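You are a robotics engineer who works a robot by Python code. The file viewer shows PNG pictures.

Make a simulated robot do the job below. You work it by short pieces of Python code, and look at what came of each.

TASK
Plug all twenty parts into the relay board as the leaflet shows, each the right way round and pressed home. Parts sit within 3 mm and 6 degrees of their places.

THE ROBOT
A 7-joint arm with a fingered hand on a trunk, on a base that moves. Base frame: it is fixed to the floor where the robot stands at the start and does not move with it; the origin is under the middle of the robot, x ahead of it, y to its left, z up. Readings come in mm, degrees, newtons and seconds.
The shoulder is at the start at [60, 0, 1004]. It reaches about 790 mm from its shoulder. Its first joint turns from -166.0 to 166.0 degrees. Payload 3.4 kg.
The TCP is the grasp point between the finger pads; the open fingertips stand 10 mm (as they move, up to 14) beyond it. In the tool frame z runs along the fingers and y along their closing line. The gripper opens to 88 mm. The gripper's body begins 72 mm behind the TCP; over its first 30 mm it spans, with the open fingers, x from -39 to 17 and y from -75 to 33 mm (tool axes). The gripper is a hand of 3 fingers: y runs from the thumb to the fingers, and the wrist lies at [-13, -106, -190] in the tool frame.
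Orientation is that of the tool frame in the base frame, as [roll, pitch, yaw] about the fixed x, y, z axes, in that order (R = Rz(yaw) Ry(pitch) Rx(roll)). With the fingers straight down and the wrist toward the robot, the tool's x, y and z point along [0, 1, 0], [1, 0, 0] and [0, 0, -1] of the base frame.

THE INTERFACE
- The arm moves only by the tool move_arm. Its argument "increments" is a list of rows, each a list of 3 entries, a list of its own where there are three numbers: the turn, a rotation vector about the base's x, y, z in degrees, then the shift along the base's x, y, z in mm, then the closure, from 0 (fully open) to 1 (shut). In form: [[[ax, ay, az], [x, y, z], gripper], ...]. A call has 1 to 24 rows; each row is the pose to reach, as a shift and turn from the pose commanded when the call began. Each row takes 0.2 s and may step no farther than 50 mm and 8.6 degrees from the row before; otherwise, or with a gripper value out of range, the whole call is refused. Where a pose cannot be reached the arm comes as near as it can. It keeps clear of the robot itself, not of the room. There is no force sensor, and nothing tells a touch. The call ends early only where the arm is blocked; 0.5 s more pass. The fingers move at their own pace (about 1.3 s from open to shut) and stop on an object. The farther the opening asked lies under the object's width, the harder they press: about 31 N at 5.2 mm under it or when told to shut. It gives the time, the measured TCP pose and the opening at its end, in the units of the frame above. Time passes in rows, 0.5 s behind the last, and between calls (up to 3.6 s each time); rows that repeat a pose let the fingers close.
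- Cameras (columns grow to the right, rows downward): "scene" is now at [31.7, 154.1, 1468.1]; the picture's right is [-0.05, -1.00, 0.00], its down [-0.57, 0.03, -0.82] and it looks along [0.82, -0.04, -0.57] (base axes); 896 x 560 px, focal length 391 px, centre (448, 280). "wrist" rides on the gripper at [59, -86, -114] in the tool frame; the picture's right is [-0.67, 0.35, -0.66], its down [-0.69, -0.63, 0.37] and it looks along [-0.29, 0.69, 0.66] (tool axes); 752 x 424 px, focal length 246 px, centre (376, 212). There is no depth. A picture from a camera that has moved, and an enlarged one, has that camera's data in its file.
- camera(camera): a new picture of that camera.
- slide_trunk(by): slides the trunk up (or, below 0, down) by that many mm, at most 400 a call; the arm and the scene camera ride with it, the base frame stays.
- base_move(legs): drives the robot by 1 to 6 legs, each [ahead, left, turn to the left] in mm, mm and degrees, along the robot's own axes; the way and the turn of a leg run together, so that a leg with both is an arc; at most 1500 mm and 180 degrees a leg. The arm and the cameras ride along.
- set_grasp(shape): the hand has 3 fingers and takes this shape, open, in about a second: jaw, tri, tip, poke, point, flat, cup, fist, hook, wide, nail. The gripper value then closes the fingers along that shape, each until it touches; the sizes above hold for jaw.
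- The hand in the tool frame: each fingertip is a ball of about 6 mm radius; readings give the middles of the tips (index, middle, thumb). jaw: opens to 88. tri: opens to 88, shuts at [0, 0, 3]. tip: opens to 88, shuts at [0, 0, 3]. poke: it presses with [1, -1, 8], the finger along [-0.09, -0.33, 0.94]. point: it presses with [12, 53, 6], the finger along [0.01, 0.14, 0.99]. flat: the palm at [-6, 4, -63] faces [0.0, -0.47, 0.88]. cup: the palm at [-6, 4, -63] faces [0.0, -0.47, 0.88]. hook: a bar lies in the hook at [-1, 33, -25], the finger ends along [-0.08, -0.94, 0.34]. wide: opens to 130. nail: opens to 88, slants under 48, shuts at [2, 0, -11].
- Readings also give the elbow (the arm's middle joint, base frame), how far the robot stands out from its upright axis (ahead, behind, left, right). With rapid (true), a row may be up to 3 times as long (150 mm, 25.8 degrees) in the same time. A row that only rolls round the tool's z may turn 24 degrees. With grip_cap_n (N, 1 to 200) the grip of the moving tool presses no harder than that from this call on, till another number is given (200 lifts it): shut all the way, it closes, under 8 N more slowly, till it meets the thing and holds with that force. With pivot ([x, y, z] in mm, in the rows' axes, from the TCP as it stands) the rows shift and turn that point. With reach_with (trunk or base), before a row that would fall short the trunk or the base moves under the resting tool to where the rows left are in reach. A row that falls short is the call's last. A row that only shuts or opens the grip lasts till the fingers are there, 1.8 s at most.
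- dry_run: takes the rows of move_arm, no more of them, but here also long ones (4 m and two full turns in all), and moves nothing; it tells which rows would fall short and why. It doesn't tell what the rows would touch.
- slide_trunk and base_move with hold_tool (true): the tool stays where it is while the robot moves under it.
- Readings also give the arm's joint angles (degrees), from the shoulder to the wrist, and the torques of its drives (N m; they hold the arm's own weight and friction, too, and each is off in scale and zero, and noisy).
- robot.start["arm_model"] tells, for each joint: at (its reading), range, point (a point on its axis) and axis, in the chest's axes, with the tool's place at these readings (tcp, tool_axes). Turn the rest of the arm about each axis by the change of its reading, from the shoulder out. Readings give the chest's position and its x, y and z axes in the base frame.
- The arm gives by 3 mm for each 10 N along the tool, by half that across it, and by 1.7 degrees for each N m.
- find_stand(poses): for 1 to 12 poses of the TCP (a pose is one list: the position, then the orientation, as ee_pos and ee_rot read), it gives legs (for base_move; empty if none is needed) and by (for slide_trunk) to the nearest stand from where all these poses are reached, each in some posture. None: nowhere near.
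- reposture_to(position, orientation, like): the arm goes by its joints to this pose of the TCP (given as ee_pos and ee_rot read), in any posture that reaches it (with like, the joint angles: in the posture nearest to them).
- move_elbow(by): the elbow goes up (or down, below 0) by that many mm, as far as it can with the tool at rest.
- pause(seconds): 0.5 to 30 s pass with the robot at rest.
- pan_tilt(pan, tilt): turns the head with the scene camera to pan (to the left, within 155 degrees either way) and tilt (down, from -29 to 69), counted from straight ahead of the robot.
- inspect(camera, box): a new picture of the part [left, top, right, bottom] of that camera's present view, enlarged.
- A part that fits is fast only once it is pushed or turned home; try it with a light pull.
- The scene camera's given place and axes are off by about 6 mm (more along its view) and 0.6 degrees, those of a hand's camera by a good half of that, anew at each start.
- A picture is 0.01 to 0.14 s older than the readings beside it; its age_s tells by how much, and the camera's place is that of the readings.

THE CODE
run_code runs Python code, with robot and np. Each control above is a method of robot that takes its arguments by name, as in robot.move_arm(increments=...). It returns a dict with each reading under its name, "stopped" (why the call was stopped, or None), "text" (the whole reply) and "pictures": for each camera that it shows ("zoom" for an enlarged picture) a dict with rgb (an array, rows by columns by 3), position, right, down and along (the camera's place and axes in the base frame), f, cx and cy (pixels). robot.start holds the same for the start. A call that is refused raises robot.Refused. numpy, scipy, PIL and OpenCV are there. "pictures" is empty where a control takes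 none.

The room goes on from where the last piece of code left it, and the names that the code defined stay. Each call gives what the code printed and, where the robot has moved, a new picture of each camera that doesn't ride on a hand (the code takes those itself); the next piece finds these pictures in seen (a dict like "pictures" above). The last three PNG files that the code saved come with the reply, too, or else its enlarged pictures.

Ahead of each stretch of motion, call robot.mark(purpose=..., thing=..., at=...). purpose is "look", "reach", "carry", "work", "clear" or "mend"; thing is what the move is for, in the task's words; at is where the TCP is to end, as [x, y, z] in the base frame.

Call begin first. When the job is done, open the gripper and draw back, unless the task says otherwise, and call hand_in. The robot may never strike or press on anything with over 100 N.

Request:
begin()

```text
The code runs in /workdir/runs/start0.
time_s: 0.0
ee_pos: [301.9, -251.5, 1113.0]
ee_rot: [179.9, 0.0, 90.0]
opening: 87.4
shape: jaw
fingertips: [[4.8, 49.6, 3.1], [-9.4, 50.3, 3.7], [0.0, -49.1, 0.8]]
joint angles: [43.8, -10.8, -16.1, 99.8, 29.9, 72.8, -64.6]
joint torques: [-0.17, -4.16, 0.47, -5.07, 0.45, -0.13, 0.06]
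elbow: [40.5, 6.7, 1267.7]
trunk travel left (down, up): [-477.0, 113.0]
robot x, y, heading: [2.0, -3.1, 0.0]
stands out: [365.0, 245.0, 237.0, 311.0]
chest position: [-1.4, 0.9, 1002.8]
chest axes: [[1.0, 0.0, 0.0007], [0.0, 1.0, -0.0002], [-0.0007, 0.0002, 1.0]]
head pan, tilt: [-2.6, 34.9]
at 0 s; pictures: scene
```

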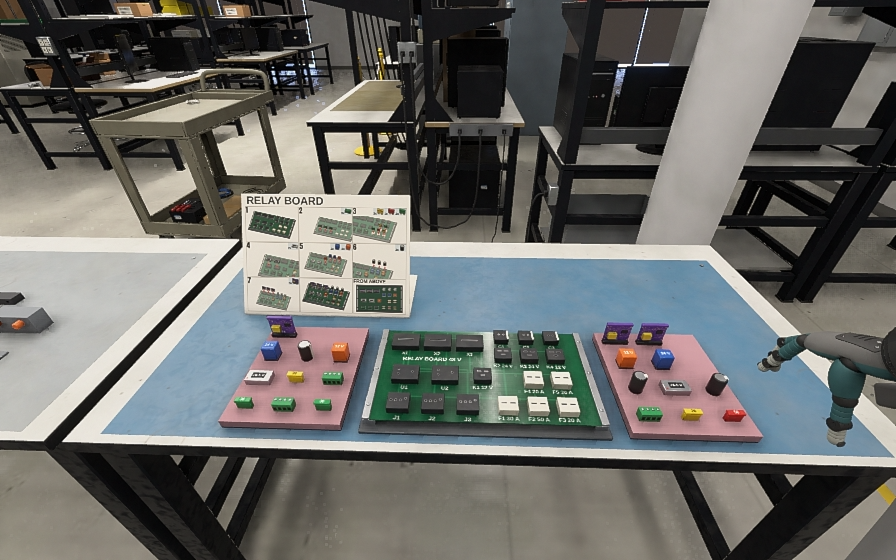

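```python
from PIL import Image
import cv2
def save(p,name):
    Image.fromarray(p['rgb']).save(name)
print(robot.start.keys())
print(robot.start['arm_model'])
for k,v in robot.start['pictures']['scene'].items():
    if k!='rgb': print(k,v)
r=robot.inspect(camera='scene',box=[235,188,425,322]); print(r['text'])
z=r['pictures']['zoom']; print(z['rgb'].shape,{k:v for k,v in z.items() if k!='rgb'})
save(z,'leaf.png')
r=robot.inspect(camera='scene',box=[355,310,620,445]);save(r['pictures']['zoom'],'board.png')
r=robot.inspect(camera='scene',box=[210,305,380,440]);save(r['pictures']['zoom'],'left.png')
```

```text
dict_keys(['stopped', 'text', 'time_s', 'ee_pos', 'ee_rot', 'opening', 'shape', 'fingertips', 'joint angles', 'joint torques', 'elbow', 'trunk travel left (down, up)', 'robot x, y, heading', 'stands out', 'chest position', 'chest axes', 'head pan, tilt', 'pictures', 'arm_model'])
{'at': [43.78, -10.83, -16.14, 99.8, 29.94, 72.83, -64.6], 'range': [[-164.0, 164.0], [-84.0, 118.0], [-147.0, 147.0], [2.0, 147.0], [-164.0, 164.0], [-115.0, 115.0], [-172.0, 172.0]], 'point': [[60.6, -0.2, -153.2], [60.7, -0.2, 0.3], [50.2, 9.9, 77.0], [42.3, 4.3, 262.2], [90.8, -82.1, 297.5], [197.5, -264.4, 299.6], [239.6, -264.3, 243.7]], 'axis': [[-0.0007, 0.0002, -1.0], [0.6919, 0.722, -0.0003], [-0.135, 0.1298, 0.9823], [0.8617, 0.5047, 0.0517], [0.5049, -0.8631, 0.0102], [0.7219, 0.4287, 0.5432], [0.6012, 0.0002, -0.7991]], 'slides': [False, False, False, False, False, False, False], 'tcp': [303.2, -251.6, 109.7], 'tool_axes': [[0.0001, 1.0, 0.0004], [1.0, -0.0001, -0.0008], [-0.0008, 0.0004, -1.0]]}
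position [  31.7  154.1 1468.1]
right [-4.52e-02 -9.99e-01  2.00e-04]
down [-0.5714  0.0257 -0.8203]
along [ 0.8194 -0.0372 -0.572 ]
f 391.0
cx 448.0
cy 280.0
age_s 0.042
4.18 times; it has an f, cx and cy of its own
(560, 896, 3) {'position': array([  31.7,  154.1, 1468.1]), 'right': array([-4.52e-02, -9.99e-01,  2.00e-04]), 'down': array([-0.5714,  0.0257, -0.8203]), 'along': array([ 0.8194, -0.0372, -0.572 ]), 'f': 1634.0, 'cx': 941.1, 'cy': 384.5, 'age_s': 0.042}
at 0 s; pictures: leaf.png, board.png, left.png
```

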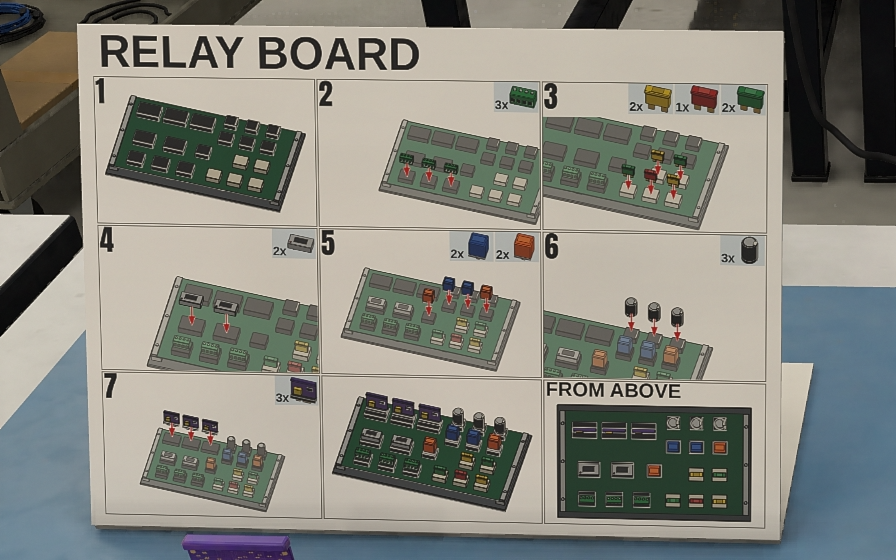

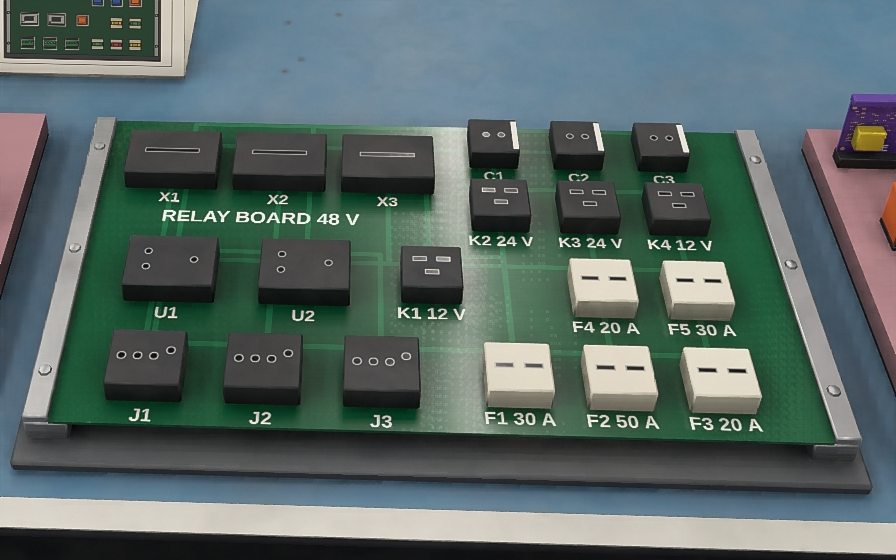

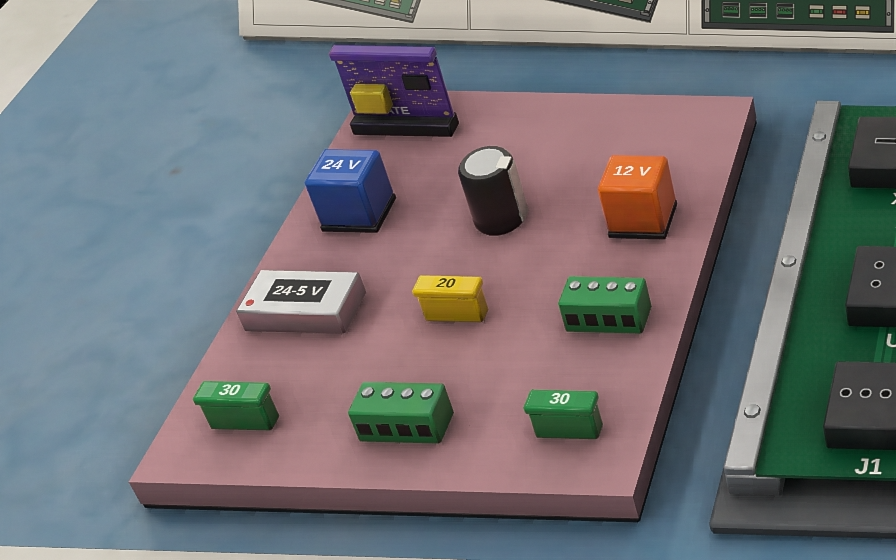

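```python
def zoom(cam,box,name=None):
    r=robot.inspect(camera=cam,box=box); z=r['pictures']['zoom']
    if name: save(z,name)
    return z
zr=zoom('scene',[585,310,775,445],'right.png')
z=zoom('scene',[345,272,415,318],'above.png')
z=zoom('scene',[295,275,360,316],'final.png')
```

```text
at 0 s; pictures: right.png, above.png, final.png
```

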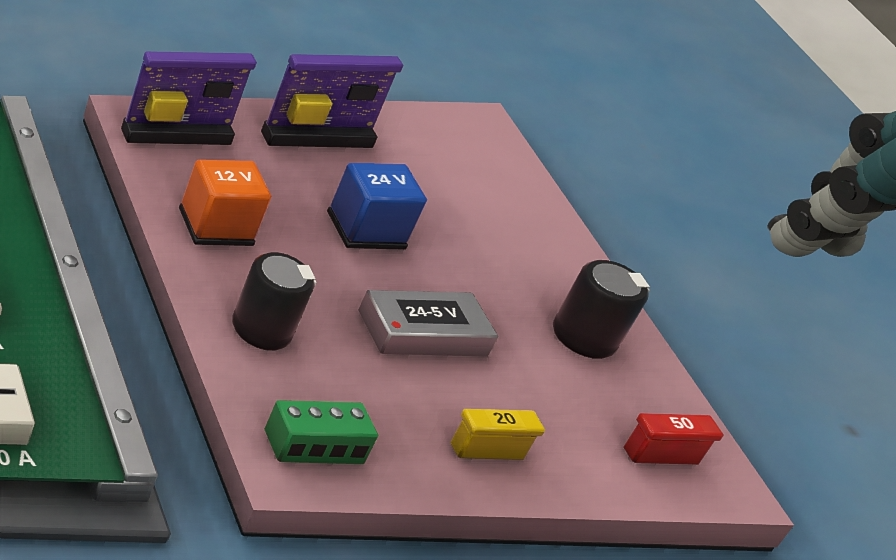

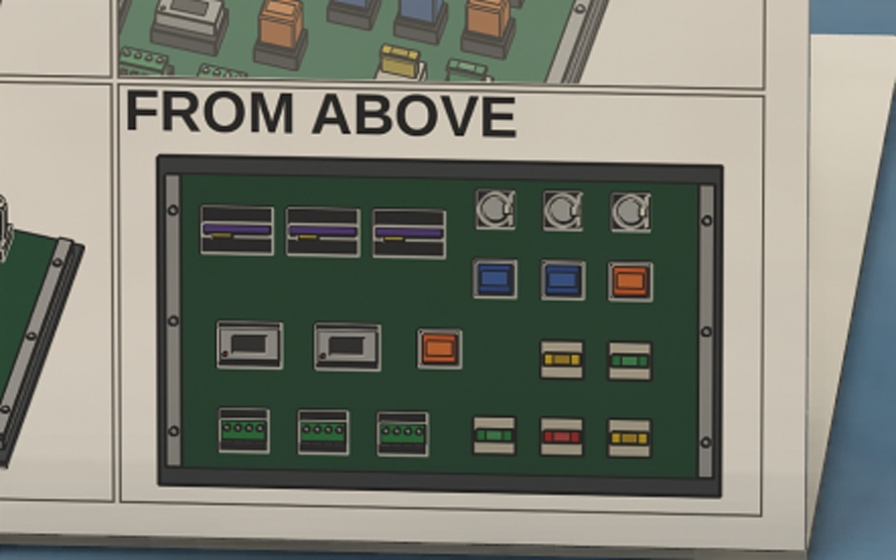

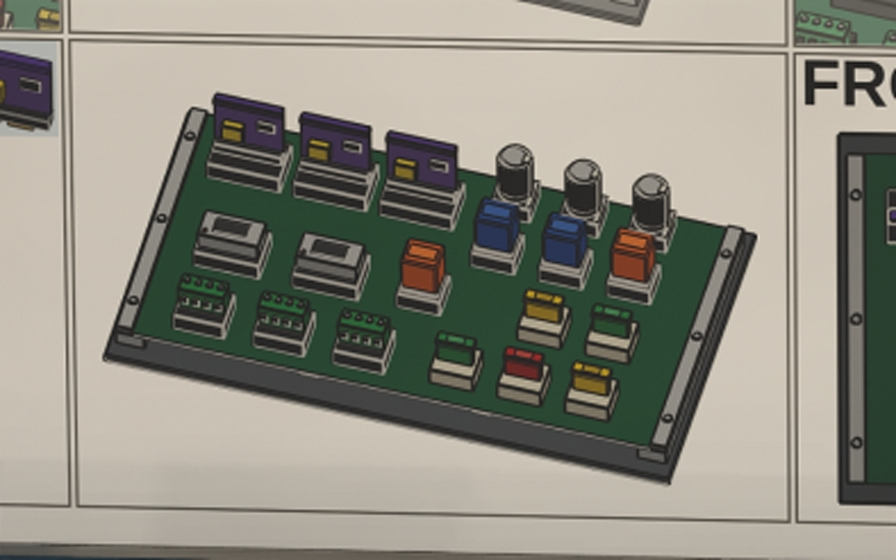

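```python
r=robot.camera(camera='wrist'); w0=r['pictures']['wrist']; save(w0,'w0.png')
print({k:v for k,v in w0.items() if k!='rgb'})
z=zoom('scene',[296,204,412,246],'s23.png')
z=zoom('scene',[242,238,412,318],'s4567.png')
```

```text
{'position': array([ 215.9, -192.3, 1225.8]), 'right': array([ 0.3493, -0.6705,  0.6546]), 'down': array([-0.6286, -0.6857, -0.367 ]), 'along': array([ 0.6949, -0.2833, -0.661 ]), 'f': 245.9, 'cx': 376.0, 'cy': 212.0, 'age_s': 0.023}
at 0 s; pictures: w0.png, s23.png, s4567.png
```

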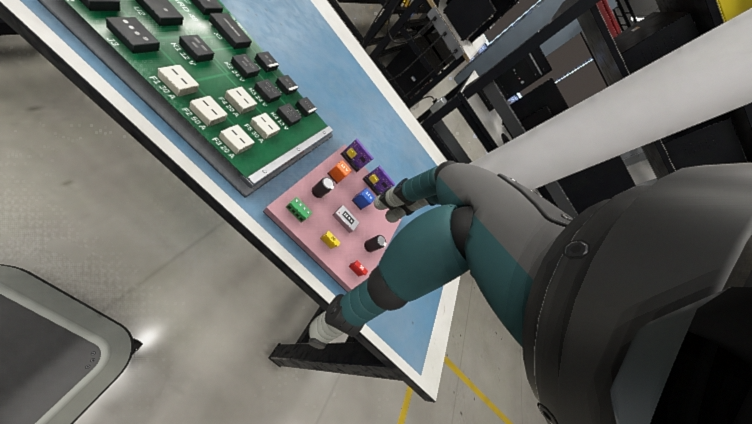

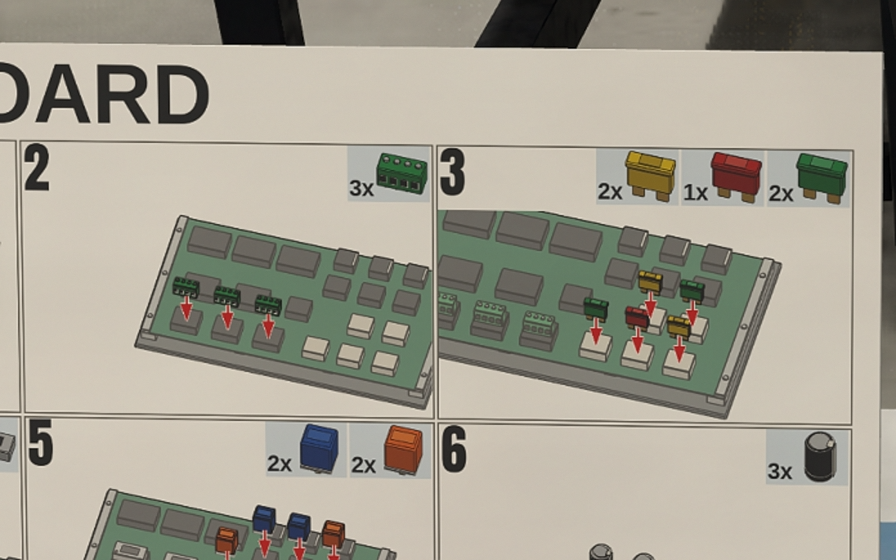

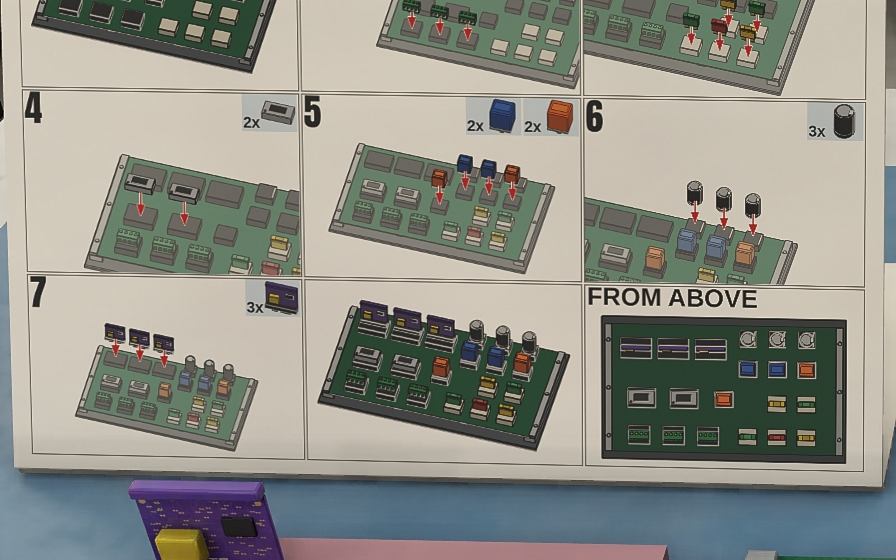

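```python
wz1=zoom('wrist',[140,40,340,200],'wz1.png')
wz2=zoom('wrist',[255,130,415,295],'wz2.png')
sz1=zoom('scene',[475,320,625,440],'sz1.png')
for z in (wz1,wz2,sz1): print(z['rgb'].shape,z['f'],z['cx'],z['cy'])
```

```text
(424, 752, 3) 651.5 736.4 455.8
(424, 752, 3) 631.8 481.4 210.7
(560, 896, 3) 1824.6 -28.0 -186.7
at 0 s; pictures: wz1.png, wz2.png, sz1.png
```

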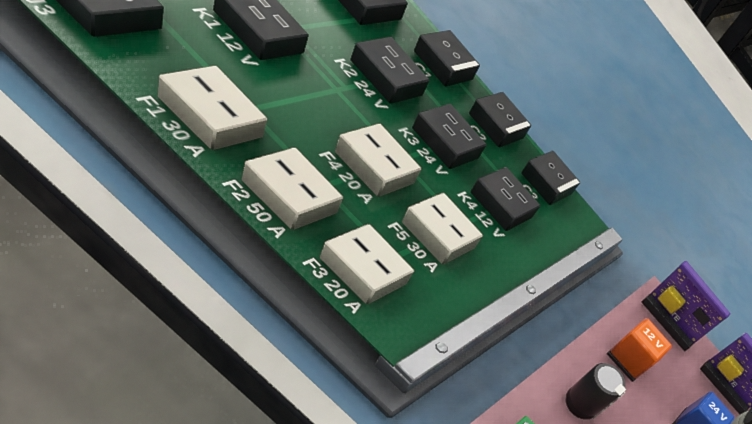

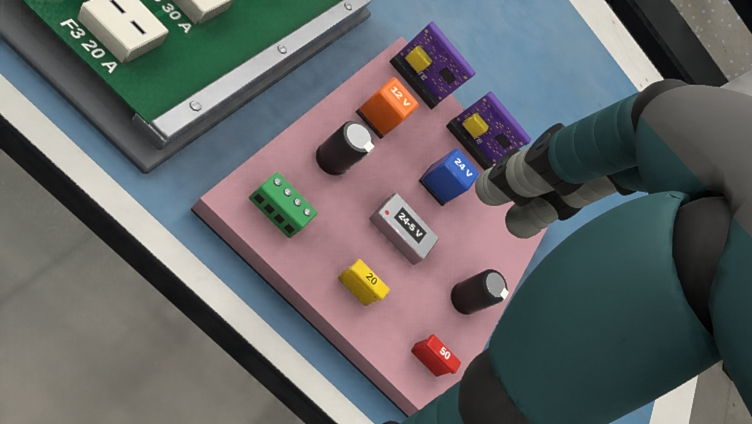

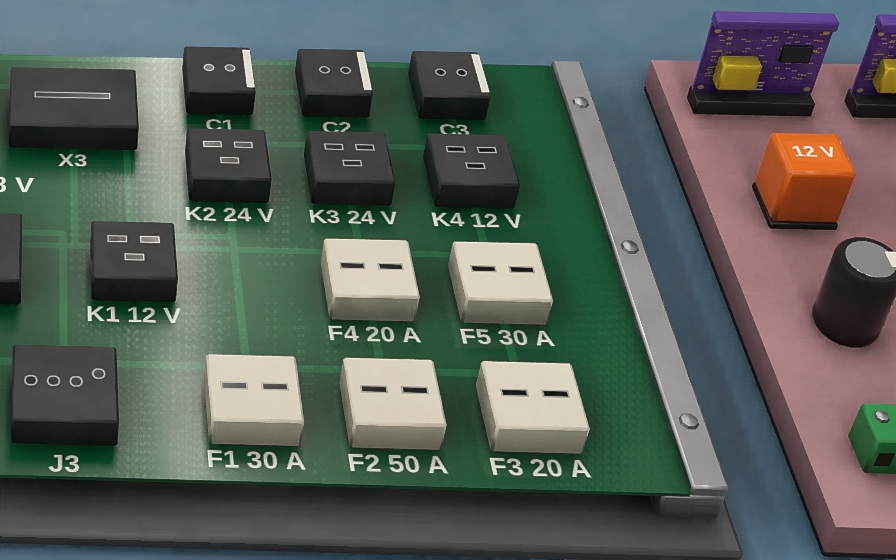

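```python
def ray(p,u,v):
    d=np.array(p['along'])+np.array(p['right'])*(u-p['cx'])/p['f']+np.array(p['down'])*(v-p['cy'])/p['f']
    return np.array(p['position'],float),d/np.linalg.norm(d)
def tri(obs):
    A=np.zeros((3,3));b=np.zeros(3)
    for p,u,v in obs:
        o,d=ray(p,u,v);M=np.eye(3)-np.outer(d,d);A+=M;b+=M@o
    X=np.linalg.solve(A,b)
    res=[np.linalg.norm(np.cross(X-ray(p,u,v)[0],ray(p,u,v)[1])) for p,u,v in obs]
    return X.round(1),np.round(res,1)
def onz(p,u,v,z):
    o,d=ray(p,u,v);return o+d*(z-o[2])/d[2]
def proj(p,X):
    d=np.array(X,float)-np.array(p['position']);zc=d@np.array(p['along'])
    return np.stack([p['cx']+p['f']*(d@np.array(p['right']))/zc,p['cy']+p['f']*(d@np.array(p['down']))/zc],-1)
for n,a,b in [('s1',(582,102),(599,244)),('s2',(629,246),(531,289)),('s3',(689,421),(442,348)),
 ('F1l',(234,385),(203,84)),('F1r',(274,386.5),(227,108)),('F3l',(514,393),(360,246)),('F3r',(555,394),(378,265)),('F5l',(483,269),(438,214)),('C3l',(440,72),(552,166)),('C1l',(208,68),(446,43))]:
    print(n,tri([(sz1,*a),(wz1,*b)]))
for n,a,b in [('Jscrew1',(294,412),(278,182)),('Jscrew4',(358,413),(306,212)),('dot',(396,325),(387,213)),('padcorner',(243,510),(193,207)),('50',(681,423),(445,354)),('20',(504,418),(371,279)),('12V',(233,176),(401,97)),('cap',(306,272),(368,147))]:
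    print(n,tri([(zr,*a),(wz2,*b)]))
```

```text
s1 (array([ 626.5, -151.6,  885.6]), array([1.6, 1.6]))
s2 (array([ 545.5, -146.1,  881.1]), array([1.9, 1.9]))
s3 (array([ 461.8, -140.8,  877.8]), array([2.5, 2.5]))
F1l (array([477.9,  32.9, 886.6]), array([1.3, 1.3]))
F1r (array([476.6,  17.6, 887. ]), array([1.6, 1.6]))
F3l (array([469.1, -73.4, 887.8]), array([1.7, 1.7]))
F3r (array([465.6, -87.6, 890.9]), array([1.7, 1.7]))
F5l (array([529.4, -78.3, 887.7]), array([1.1, 1.1]))
C3l (array([641.7, -89. , 892.2]), array([1.2, 1.2]))
C1l (array([650.4,  16.8, 890.7]), array([1., 1.]))
Jscrew1 (array([ 450.3, -206.4,  892.6]), array([3., 3.]))
Jscrew4 (array([ 445.8, -230.7,  896.1]), array([2.7, 2.7]))
dot (array([ 493.2, -273.1,  892.4]), array([2.8, 2.8]))
padcorner (array([ 422.4, -182. ,  860.1]), array([0.6, 0.6]))
50 (array([ 430.8, -356.4,  903.5]), array([3.7, 3.7]))
20 (array([ 438.9, -288.1,  899.2]), array([3.1, 3.1]))
12V (array([ 567.3, -226.4,  911.2]), array([1.9, 1.9]))
cap (array([ 504.9, -231.3,  914.8]), array([2., 2.]))
at 0 s; pictures: none, as the robot has not moved
```

```python
S0=robot.start['pictures']['scene']
SZ={}
SZ['bl']=zoom('scene',[360,335,509,428],'bl.png')
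SZ['br']=zoom('scene',[465,328,614,421],'br.png')
SZ['l1']=zoom('scene',[218,335,367,428],'l1.png')
for k,z in SZ.items(): print(k,z['f'],z['cx'],z['cy'])
```

```text
bl 2351.2 529.2 -330.4
br 2351.2 -102.2 -288.3
l1 2351.2 1383.1 -330.4
at 0 s; pictures: bl.png, br.png, l1.png
```

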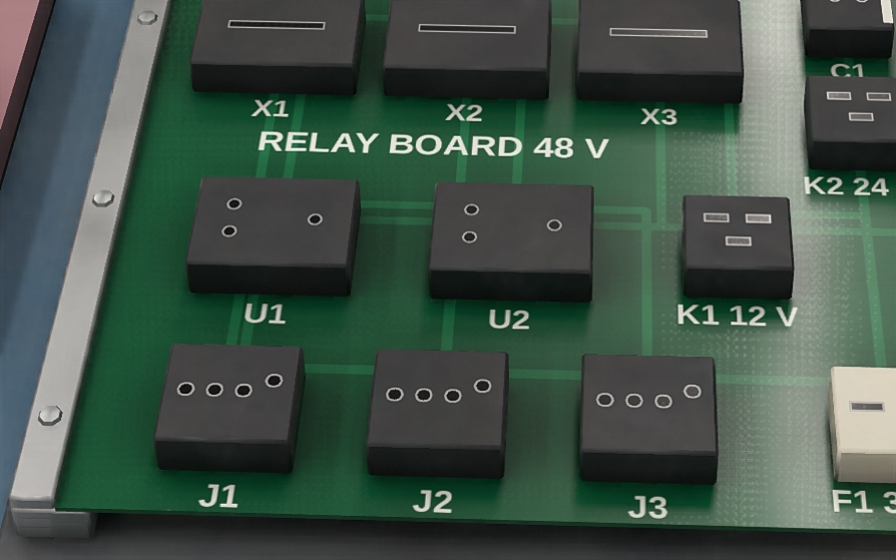

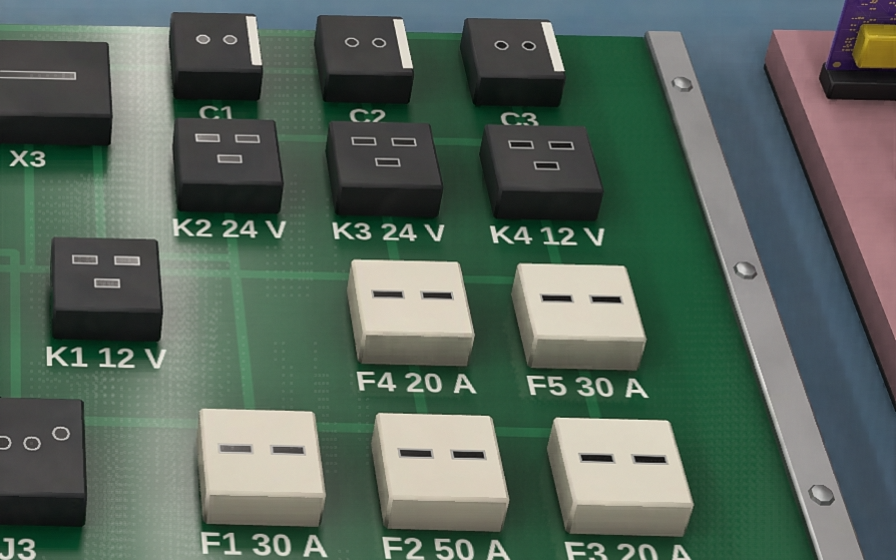

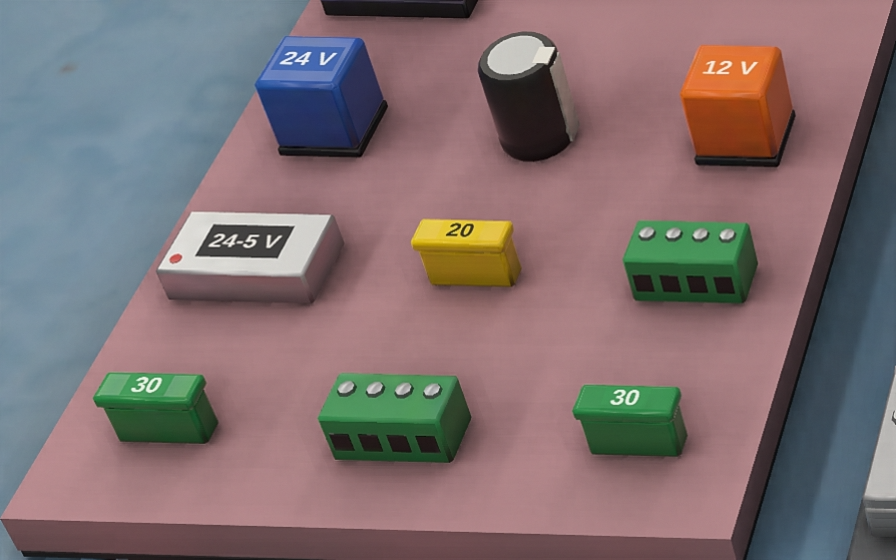

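```python
np.set_printoptions(suppress=True,precision=2,linewidth=160)
bl,br,l1=SZ['bl'],SZ['br'],SZ['l1']
def show(n,p,pts,z): print(n,[onz(p,*q,z)[:2].round(1).tolist() for q in pts])
show('J1',bl,[(172,344),(303,348),(293,443),(156,439),(185,388.5),(214.5,389.5),(243,390),(274,381)],887)
show('J2',bl,[(376,350),(508,352),(505,449),(368,445),(394,394),(423,395),(453,396),(482,385.5)],887)
show('J3',bl,[(583,354),(715,358),(717,455),(581,451),(605,399.5),(634,400.5),(663,401),(692,391.5)],887)
show('U1',bl,[(202,177),(359,181),(351,267),(188,263),(234,203.5),(229,231),(315,219)],887)
show('X1',bl,[(229,24),(325,26)],887);show('X3',bl,[(610,32),(707,34)],887)
show('F1',br,[(200,408),(315,411),(325,497),(204,494),(235,449),(288,450)],887)
show('F3',br,[(555,418),(671,420),(692,506),(571,504),(597,458),(650,459.5)],887)
show('C',br,[(203,39.5),(230,40),(501,45),(529,46)],887)
show('K',br,[(207,138),(247,139),(230,159),(521,145),(561,145.5),(546,166)],887)
show('Lpad',l1,[(2,519),(733,539)],868)
show('Lparts',l1,[(389,389),(625,398),(146,385),(686,234),(460,230),(245,240)],888)
show('Lparts2',l1,[(308,59),(518,54),(730,68)],900)
show('card',S0,[(280,316),(619,323),(654,324)],910)
show('table',S0,[(75,432),(880,457),(245,255),(700,258)],850)
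show('leaflet',S0,[(245,313),(411,318)],850)
poses=[[460,480,890,180,0,90],[640,490,900,180,0,90],[440,-370,890,180,0,90],[630,-290,900,180,0,90],[650,-90,915,180,0,90],[640,490,960,180,0,90],[630,-290,960,180,0,90],[470,100,900,180,0,90]]
print(robot.find_stand(poses=poses)['text'])
```

```text
J1 [[508.5, 241.9], [505.1, 201.8], [470.7, 203.5], [473.9, 243.8], [491.7, 236.7], [490.9, 227.8], [490.3, 219.2], [493.2, 210.1]]
J2 [[503.4, 179.5], [500.8, 139.2], [465.8, 141.4], [469.0, 181.5], [486.8, 173.9], [486.1, 165.3], [485.3, 156.3], [488.7, 147.5]]
J3 [[499.0, 116.4], [495.7, 76.4], [460.9, 79.6], [464.1, 119.2], [482.0, 110.9], [481.2, 102.3], [480.7, 93.6], [483.7, 84.6]]
U1 [[576.6, 237.4], [572.5, 185.6], [536.3, 187.6], [540.2, 239.3], [564.5, 226.2], [552.9, 227.1], [556.7, 199.6]]
X1 [[649.0, 232.8], [646.5, 198.7]]
X3 [[638.9, 97.9], [636.3, 63.7]]
F1 [[491.2, 41.4], [488.5, 6.8], [457.8, 9.8], [460.5, 44.9], [475.8, 33.3], [474.7, 17.6]]
F3 [[482.7, -65.1], [480.4, -99.9], [449.9, -96.4], [452.2, -61.4], [467.8, -73.6], [466.5, -89.2]]
C [[653.0, 15.8], [652.3, 6.2], [645.4, -90.6], [644.4, -100.5]]
K [[604.1, 21.9], [603.0, 8.3], [593.9, 15.6], [595.9, -84.8], [595.1, -98.4], [585.8, -90.6]]
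Lpad [[473.6, 540.3], [457.2, 324.5]]
Lparts [[499.5, 431.1], [493.0, 359.7], [504.2, 504.4], [556.5, 354.1], [561.4, 427.0], [560.3, 494.6]]
Lparts2 [[629.9, 494.2], [629.1, 423.3], [619.0, 349.6]]
card [[709.2, 494.0], [652.7, -243.1], [646.2, -317.0]]
table [[475.9, 796.3], [366.5, -586.0], [1077.7, 724.8], [998.6, -648.3]]
leaflet [[797.6, 620.2], [760.2, 210.8]]
legs: None
by: None
at 0 s; pictures: scene
```

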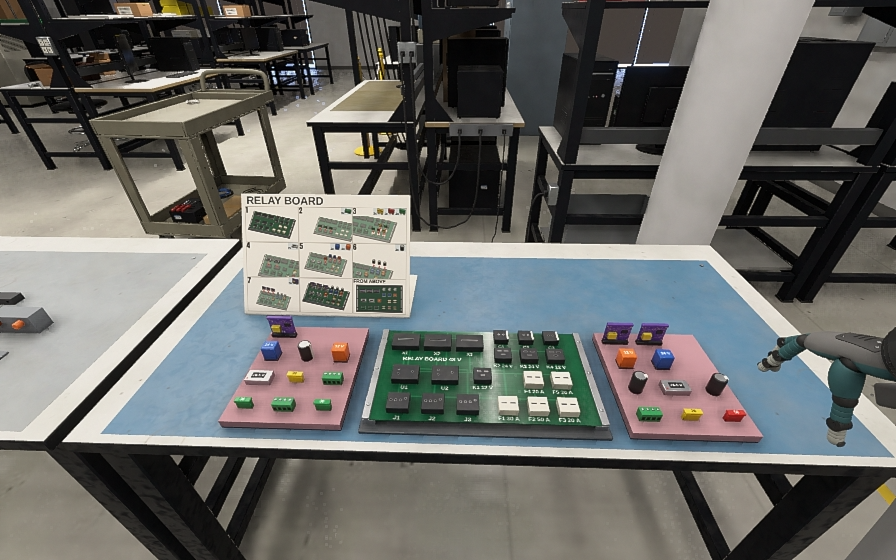

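```python
from scipy.spatial.transform import Rotation as Rot
from scipy.optimize import least_squares
AM=robot.start['arm_model']
q0=np.array(AM['at']);RNG=np.array(AM['range']);PT=np.array(AM['point']);AX=np.array(AM['axis']);AX/=np.linalg.norm(AX,axis=1)[:,None]
T0=np.array(AM['tcp']);R0=np.array(AM['tool_axes']).T
def rod(a,t):
    K=np.array([[0,-a[2],a[1]],[a[2],0,-a[0]],[-a[1],a[0],0]]);return np.eye(3)+np.sin(t)*K+(1-np.cos(t))*K@K
def fk(q,full=False):
    R=np.eye(3);t=np.zeros(3);P=[];A=[]
    for i in range(7):
        P.append(R@PT[i]+t);A.append(R@AX[i])
        Ri=rod(AX[i],np.radians(q[i]-q0[i]));ti=PT[i]-Ri@PT[i]
        t=R@ti+t;R=R@Ri
    if full: return R@T0+t,R@R0,np.array(P),np.array(A)
    return R@T0+t,R@R0
def rpy(r): return Rot.from_euler('xyz',r,degrees=True).as_matrix()
def ik(p,R,qs,marg=3,w=0.01):
    def f(q):
        t,Rq=fk(q);return np.r_[t-p,Rot.from_matrix(Rq@R.T).as_rotvec()*300,w*(q-qs)]
    s=least_squares(f,np.clip(qs,RNG[:,0]+marg+.1,RNG[:,1]-marg-.1),bounds=(RNG[:,0]+marg,RNG[:,1]-marg),max_nfev=60)
    return s.x,np.linalg.norm(s.fun[:6])
Rd=rpy([180,0,85.5])
pts={'Lcard':(700,494,905),'Lcard_up':(700,494,960),'Lblue':(630,494,895),'Lf':(504,504,885),'J1':(487,222,905),'J3':(480,98,905),'F1':(475,25,900),'F3':(467,-81,900),'RJ':(445,-218,885),'Rred':(435,-360,885),'Rcard':(646,-317,905),'C3':(645,-95,915),'X1':(648,215,915)}
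for base in [(0,0,0),(100,80,0),(150,100,0),(150,100,60),(120,120,60)]:
    print(base)
    for n,p in pts.items():
        pc=np.array(p)-np.array([base[0]-1.4,base[1]+.9,1002.8+base[2]])
        az=np.degrees(np.arctan2(pc[1],pc[0]-166))
        q,e=ik(pc,Rd,np.array([-az,30,0,70,0,60,-40.]))
        print('   ',n,round(e,1),q.round(0))
```

```text
(0, 0, 0)
    Lcard 128.9 [-46.  78. -32.  14.   3.  51.  52.]
    Lcard_up 135.3 [-45.  73. -27.  14.  -2.  54.  50.]
    Lblue 85.9 [-50.  78. -31.  14.   1.  58.  55.]
    Lf 26.1 [-60.  77. -34.  14.   1.  69.  62.]
    J1 0.0 [-79.  27. -53. 107.  -3.  27.  41.]
    J3 0.0 [-31.   6. -15. 122. -33.  20.  49.]
    F1 0.0 [-11.   3.  -8. 126. -18.  14.  25.]
    F3 0.0 [ 17.   4.   1. 126.  26.  16. -34.]
    RJ 0.0 [ 52.  14.  15. 116.  42.  25. -69.]
    Rred 0.0 [ 70.  34.  22.  88.  26.  37. -67.]
    Rcard 8.5 [ 35.  74.   6.  14.  13.  60. -33.]
    C3 0.0 [  9.  38.  -4.  73.  12.  32. -15.]
    X1 0.0 [-36.  50. -25.  57.   2.  43.  29.]
(100, 80, 0)
    Lcard 23.3 [-47.  75. -29.  14.  -0.  65.  50.]
    Lcard_up 32.0 [-47.  70. -26.  14.  -2.  68.  48.]
    Lblue 0.0 [-61.  60. -30.  45.  -4.  55.  56.]
    Lf 0.0 [-91.  48. -48.  78.   0.  47.  64.]
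    J1 0.0 [-17.  -8.  14. 137. -46.  27.  73.]
    J3 10.4 [ -6. -17.  -3. 144. -19.  18.  24.]
    F1 9.7 [-18. -18. -31. 144. -10.  16.  -2.]
    F3 0.0 [ 33.  -7.  -7. 138.  49.  26. -75.]
    RJ 0.0 [ 71.  13.  12. 117.  48.  37. -91.]
    Rred 0.0 [ 86.  40.  24.  80.  24.  48. -79.]
    Rcard 0.0 [ 52.  60.  14.  39.  15.  55. -49.]
    C3 0.0 [ 32.  23.   7.  97.  22.  27. -38.]
    X1 0.0 [-47.  23. -34. 101.  -4.  25.  27.]
(150, 100, 0)
    Lcard 0.0 [-57.  59. -29.  45.  -4.  55.  53.]
    Lcard_up 0.0 [-53.  58. -25.  34.  -7.  65.  50.]
    Lblue 0.0 [-76.  49. -41.  70.  -1.  46.  57.]
    Lf 0.0 [-106.   45.  -58.   92.    4.   44.   65.]
    J1 15.8 [-11. -18.  21. 144. -33.  29.  63.]
    J3 47.0 [-33. -26. -31. 144. -33.  31.  30.]
    F1 38.9 [-30. -31. -49. 144. -27.  27.   3.]
    F3 0.0 [ 40. -12. -10. 142.  49.  32. -85.]
    RJ 0.0 [ 79.  13.  11. 118.  48.  42. -98.]
    Rred 0.0 [ 93.  41.  25.  79.  24.  52. -83.]
    Rcard 0.0 [ 60.  53.  17.  52.  17.  52. -56.]
    C3 0.0 [ 40.  16.  10. 107.  30.  27. -50.]
    X1 0.0 [-38.  10. -21. 116. -27.  23.  45.]
(150, 100, 60)
    Lcard 0.0 [-60.  63. -33.  49.  -0.  48.  54.]
    Lcard_up 0.0 [-57.  59. -30.  45.  -4.  54.  53.]
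    Lblue 0.0 [-78.  56. -44.  73.   6.  39.  56.]
    Lf 0.0 [-105.   52.  -55.   94.    9.   37.   66.]
    J1 29.8 [-80.  -4. -45. 144. -67.  28.  97.]
    J3 64.4 [-51. -10. -52. 144. -37.  15.  35.]
    F1 54.0 [-55. -21. -79. 144. -28.  12.   1.]
    F3 4.3 [  44.    0.   -7.  144.   73.   27. -111.]
    RJ 0.0 [103.  26.  38. 120.  40.  28. -99.]
    Rred 0.0 [ 96.  48.  29.  81.  20.  45. -86.]
    Rcard 0.0 [ 61.  57.  19.  56.  17.  44. -60.]
    C3 0.0 [ 52.  25.  24. 110.  26.  16. -52.]
    X1 0.0 [-63.  24. -50. 119.  16.  11.  11.]
(120, 120, 60)
    Lcard 0.0 [-53.  66. -30.  44.  -1.  48.  51.]
    Lcard_up 0.0 [-51.  62. -26.  39.  -4.  56.  49.]
    Lblue 0.0 [-72.  57. -43.  71.   6.  38.  53.]
    Lf 0.0 [-102.   53.  -58.   95.   15.   34.   58.]
    J1 17.0 [-54.  -2. -28. 144. -71.  20.  95.]
    J3 39.1 [-52.  -7. -59. 144. -28.   8.  22.]
    F1 25.1 [-60. -18. -85. 144. -24.   7.  -4.]
    F3 0.0 [  53.    6.    4.  137.   72.   26. -108.]
    RJ 0.0 [ 97.  31.  36. 112.  33.  28. -90.]
    Rred 0.0 [ 89.  53.  27.  70.  18.  48. -81.]
    Rcard 0.0 [ 55.  72.  15.  27.  15.  56. -54.]
    C3 0.0 [ 47.  31.  19.  99.  22.  20. -48.]
    X1 0.0 [-48.  26. -39. 113.  14.  12.   8.]
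at 0 s; pictures: none, as the robot has not moved
```

```python
crit={'Lcard':(700,494,905),'Lcard_up':(690,480,950),'Lblue':(628,494,895),'Lblue_up':(628,494,950),'J2':(483,160,900),'J3':(480,98,900),'J3up':(480,98,950),'F1':(475,25,895),'F1up':(475,25,950),'Rcard':(646,-317,905),'Rcardup':(640,-317,950)}
import itertools,time
t=time.time()
for base in [(90,90,0),(90,90,-40),(110,100,-40),(110,100,-80),(130,110,-80),(130,110,-120),(70,110,0),(60,130,20),(70,100,-20)]:
    out=[]
    for n,p in crit.items():
        pc=np.array(p)-np.array([base[0]-1.4,base[1]+.9,1002.8+base[2]])
        az=np.degrees(np.arctan2(pc[1],pc[0]-166))
        q,e=ik(pc,Rd,np.array([-az,30,0,70,0,60,-40.]))
        out.append(f"{n}:{e:.0f}/{q[3]:.0f}")
    print(base,' '.join(out))
print(time.time()-t)
P=lambda p:[*p,180,0,85.6]
print(robot.find_stand(poses=[P(p) for n,p in crit.items() if 'Lcard' not in n])['text'])
print(robot.find_stand(poses=[P(p) for n,p in crit.items()])['text'])
```

```text
(90, 90, 0) Lcard:24/14 Lcard_up:17/14 Lblue:0/47 Lblue_up:0/38 J2:0/143 J3:5/144 J3up:0/140 F1:2/144 F1up:0/139 Rcard:0/18 Rcardup:4/14
(90, 90, -40) Lcard:30/14 Lcard_up:26/14 Lblue:0/41 Lblue_up:0/22 J2:0/139 J3:0/141 J3up:0/135 F1:0/141 F1up:0/134 Rcard:6/14 Rcardup:12/14
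(110, 100, -40) Lcard:13/14 Lcard_up:9/14 Lblue:0/55 Lblue_up:0/45 J2:0/143 J3:5/144 J3up:0/139 F1:0/144 F1up:0/137 Rcard:1/14 Rcardup:8/14
(110, 100, -80) Lcard:21/14 Lcard_up:20/14 Lblue:0/48 Lblue_up:0/32 J2:0/138 J3:0/140 J3up:0/132 F1:0/139 F1up:0/130 Rcard:10/14 Rcardup:19/14
(130, 110, -80) Lcard:4/14 Lcard_up:3/14 Lblue:0/60 Lblue_up:0/49 J2:0/142 J3:0/143 J3up:0/135 F1:0/141 F1up:0/133 Rcard:6/14 Rcardup:15/14
(130, 110, -120) Lcard:15/14 Lcard_up:17/14 Lblue:0/52 Lblue_up:0/35 J2:0/136 J3:0/137 J3up:0/128 F1:0/135 F1up:0/125 Rcard:16/14 Rcardup:28/14
(70, 110, 0) Lcard:26/14 Lcard_up:19/14 Lblue:0/47 Lblue_up:0/38 J2:0/140 J3:0/141 J3up:0/136 F1:0/139 F1up:0/134 Rcard:23/14 Rcardup:26/14
(60, 130, 20) Lcard:20/14 Lcard_up:12/14 Lblue:0/53 Lblue_up:0/47 J2:0/139 J3:0/140 J3up:0/136 F1:0/136 F1up:0/132 Rcard:38/14 Rcardup:40/14
(70, 100, -20) Lcard:33/14 Lcard_up:28/14 Lblue:0/39 Lblue_up:0/20 J2:0/137 J3:0/139 J3up:0/134 F1:0/138 F1up:0/132 Rcard:20/14 Rcardup:24/14
8.74216103553772
legs: None
by: None
legs: None
by: None
at 0 s; pictures: scene
```

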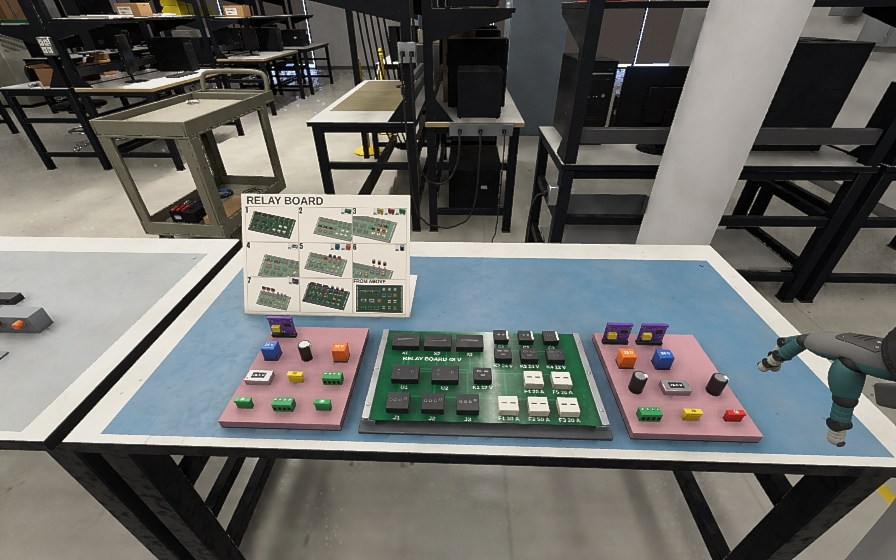

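```python
CAL={'scene':np.zeros(6),'wrist':np.zeros(6)}
SIZE={'scene':(896,560),'wrist':(752,424)}
SHOTS=[]
LAST=robot.start
def rv(v): return Rot.from_rotvec(v).as_matrix()
def orth(M):
    u,_,vt=np.linalg.svd(M);return u@vt
def campose(s,cal=None,d=None):
    c=(CAL[s['cam']] if cal is None else cal)+(s['d'] if d is None else d)
    return s['pos']+s['Rc']@c[3:], s['Rc']@rv(c[:3]*1e-3)
def nproj(s,X,cp=None):
    o,R=campose(s) if cp is None else cp
    d=(np.asarray(X,float)-o)@R
    return d[...,:2]/d[...,2:3]
def nray(s,n):
    o,R=campose(s);d=R@np.r_[n,1.];return o,d/np.linalg.norm(d)
def n_onz(s,n,z):
    o,d=nray(s,n);return o+d*(z-o[2])/d[2]
def add_tile(s,c,mag):
    W,H=SIZE[s['cam']];w,h=W/mag,H/mag
    l=float(np.clip(c[0]-w/2,0,W-w));t=float(np.clip(c[1]-h/2,0,H-h))
    z=robot.inspect(camera=s['cam'],box=[l,t,l+w,t+h])['pictures']['zoom']
    s['tiles'].append(z);return z
def tile_at(s,X,mag):
    b=s['tiles'][0];n=nproj(s,X);return add_tile(s,(b['cx']+b['f']*n[0],b['cy']+b['f']*n[1]),mag)
def cover(s,box,mag):
    W,H=SIZE[s['cam']];w,h=W/mag,H/mag
    nx=max(1,int(np.ceil((box[2]-box[0]-4)/(w-4))));ny=max(1,int(np.ceil((box[3]-box[1]-4)/(h-4))))
    for cy in (np.linspace(box[1]+h/2,box[3]-h/2,ny) if ny>1 else [(box[1]+box[3])/2]):
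        for cx in (np.linspace(box[0]+w/2,box[2]-w/2,nx) if nx>1 else [(box[0]+box[2])/2]): add_tile(s,(cx,cy),mag)
def shot(cam,name=''):
    r=robot.camera(camera=cam);p=r['pictures'][cam]
    s=dict(cam=cam,pos=np.array(p['position'],float),Rc=orth(np.array([p['right'],p['down'],p['along']]).T),tiles=[p],d=np.zeros(6),id=len(SHOTS),name=name,
           ee=np.array(LAST['ee_pos'],float),eR=rpy(LAST['ee_rot']),tips=np.array(LAST['fingertips']))
    SHOTS.append(s);return s
def sample(s,X):
    n=nproj(s,X).astype(np.float32);out=np.zeros(X.shape[:2]+(3,),np.uint8);ok=np.zeros(X.shape[:2],bool)
    for t in sorted(s['tiles'],key=lambda t:t['f']):
        u=t['cx']+t['f']*n[...,0]-.5;v=t['cy']+t['f']*n[...,1]-.5;H,W=t['rgb'].shape[:2]
        m=(u>1)&(u<W-2)&(v>1)&(v<H-2)
        if m.any():
            im=cv2.remap(t['rgb'],u.astype(np.float32),v.astype(np.float32),cv2.INTER_LINEAR);out[m]=im[m];ok|=m
    return out,ok
TH=np.radians(-4.4)
def axes(th): return np.array([np.cos(th),np.sin(th),0]),np.array([-np.sin(th),np.cos(th),0])
def grid(c,hw,hh,res,th=None):
    ex,ey=axes(TH if th is None else th)
    a=np.arange(-int(hw/res),int(hw/res)+1)*res;b=np.arange(-int(hh/res),int(hh/res)+1)*res
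    return np.array(c,float)-a[None,:,None]*ey-b[:,None,None]*ex
def top(s,c,hw,hh,res,th=None): return sample(s,grid(c,hw,hh,res,th))[0]
def sv(im,name): Image.fromarray(im).save(name)
t=time.time()
s0=shot('scene','start');cover(s0,[212,308,770,445],6);add_tile(s0,(820,390),5)
s1=shot('wrist','start');cover(s1,[80,0,420,300],5);add_tile(s1,(325,330),6)
print(time.time()-t,len(s0['tiles']),len(s1['tiles']))
sv(top(s0,(560,70,887),230,130,0.4),'t0.png');sv(top(s1,(560,70,887),230,130,0.4),'t1.png')
```

```text
25.86162495613098 10 14
at 0 s; pictures: t0.png, t1.png
```

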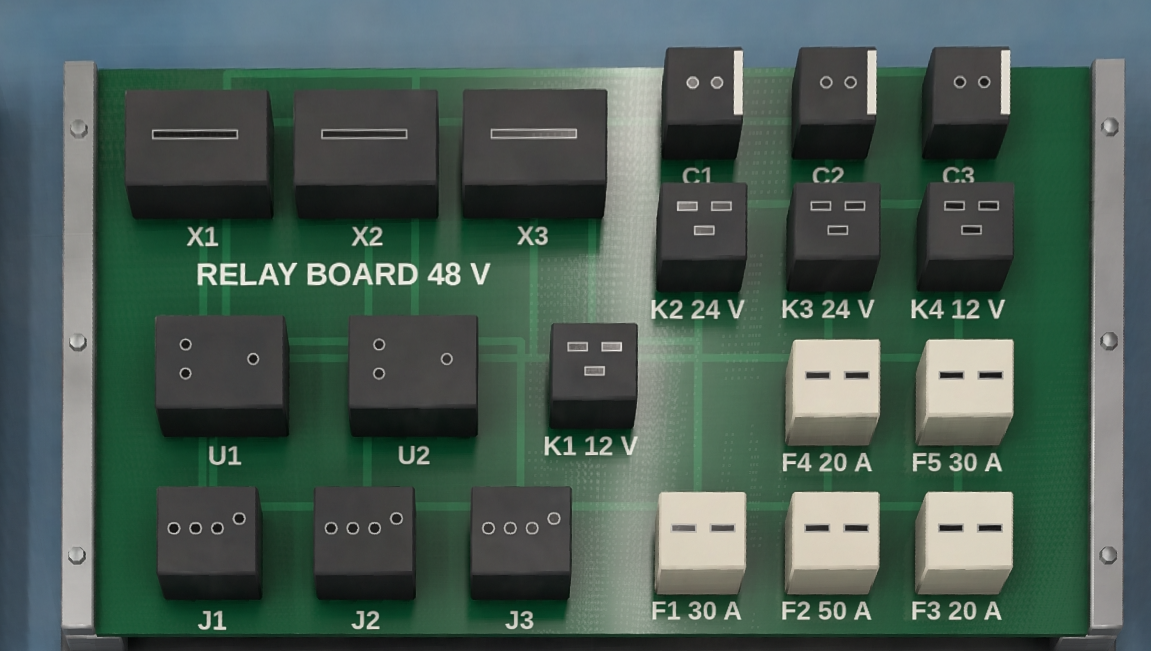

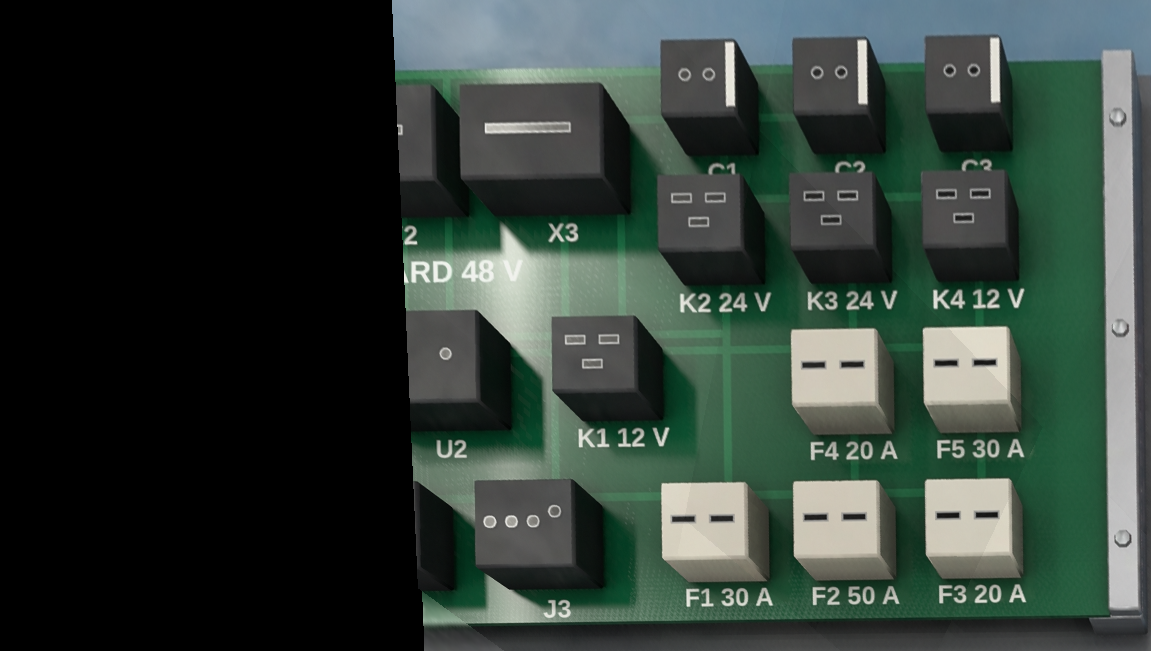

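```python
sv(top(s0,(600,430,888),130,160,0.35),'t0.png');sv(np.hstack([top(s0,(550,-280,888),130,160,0.4),top(s1,(550,-280,888),130,160,0.4)]),'t1.png')
sv(s0['tiles'][-1]['rgb'],'t2.png')
```

```text
at 0 s; pictures: t0.png, t1.png, t2.png
```

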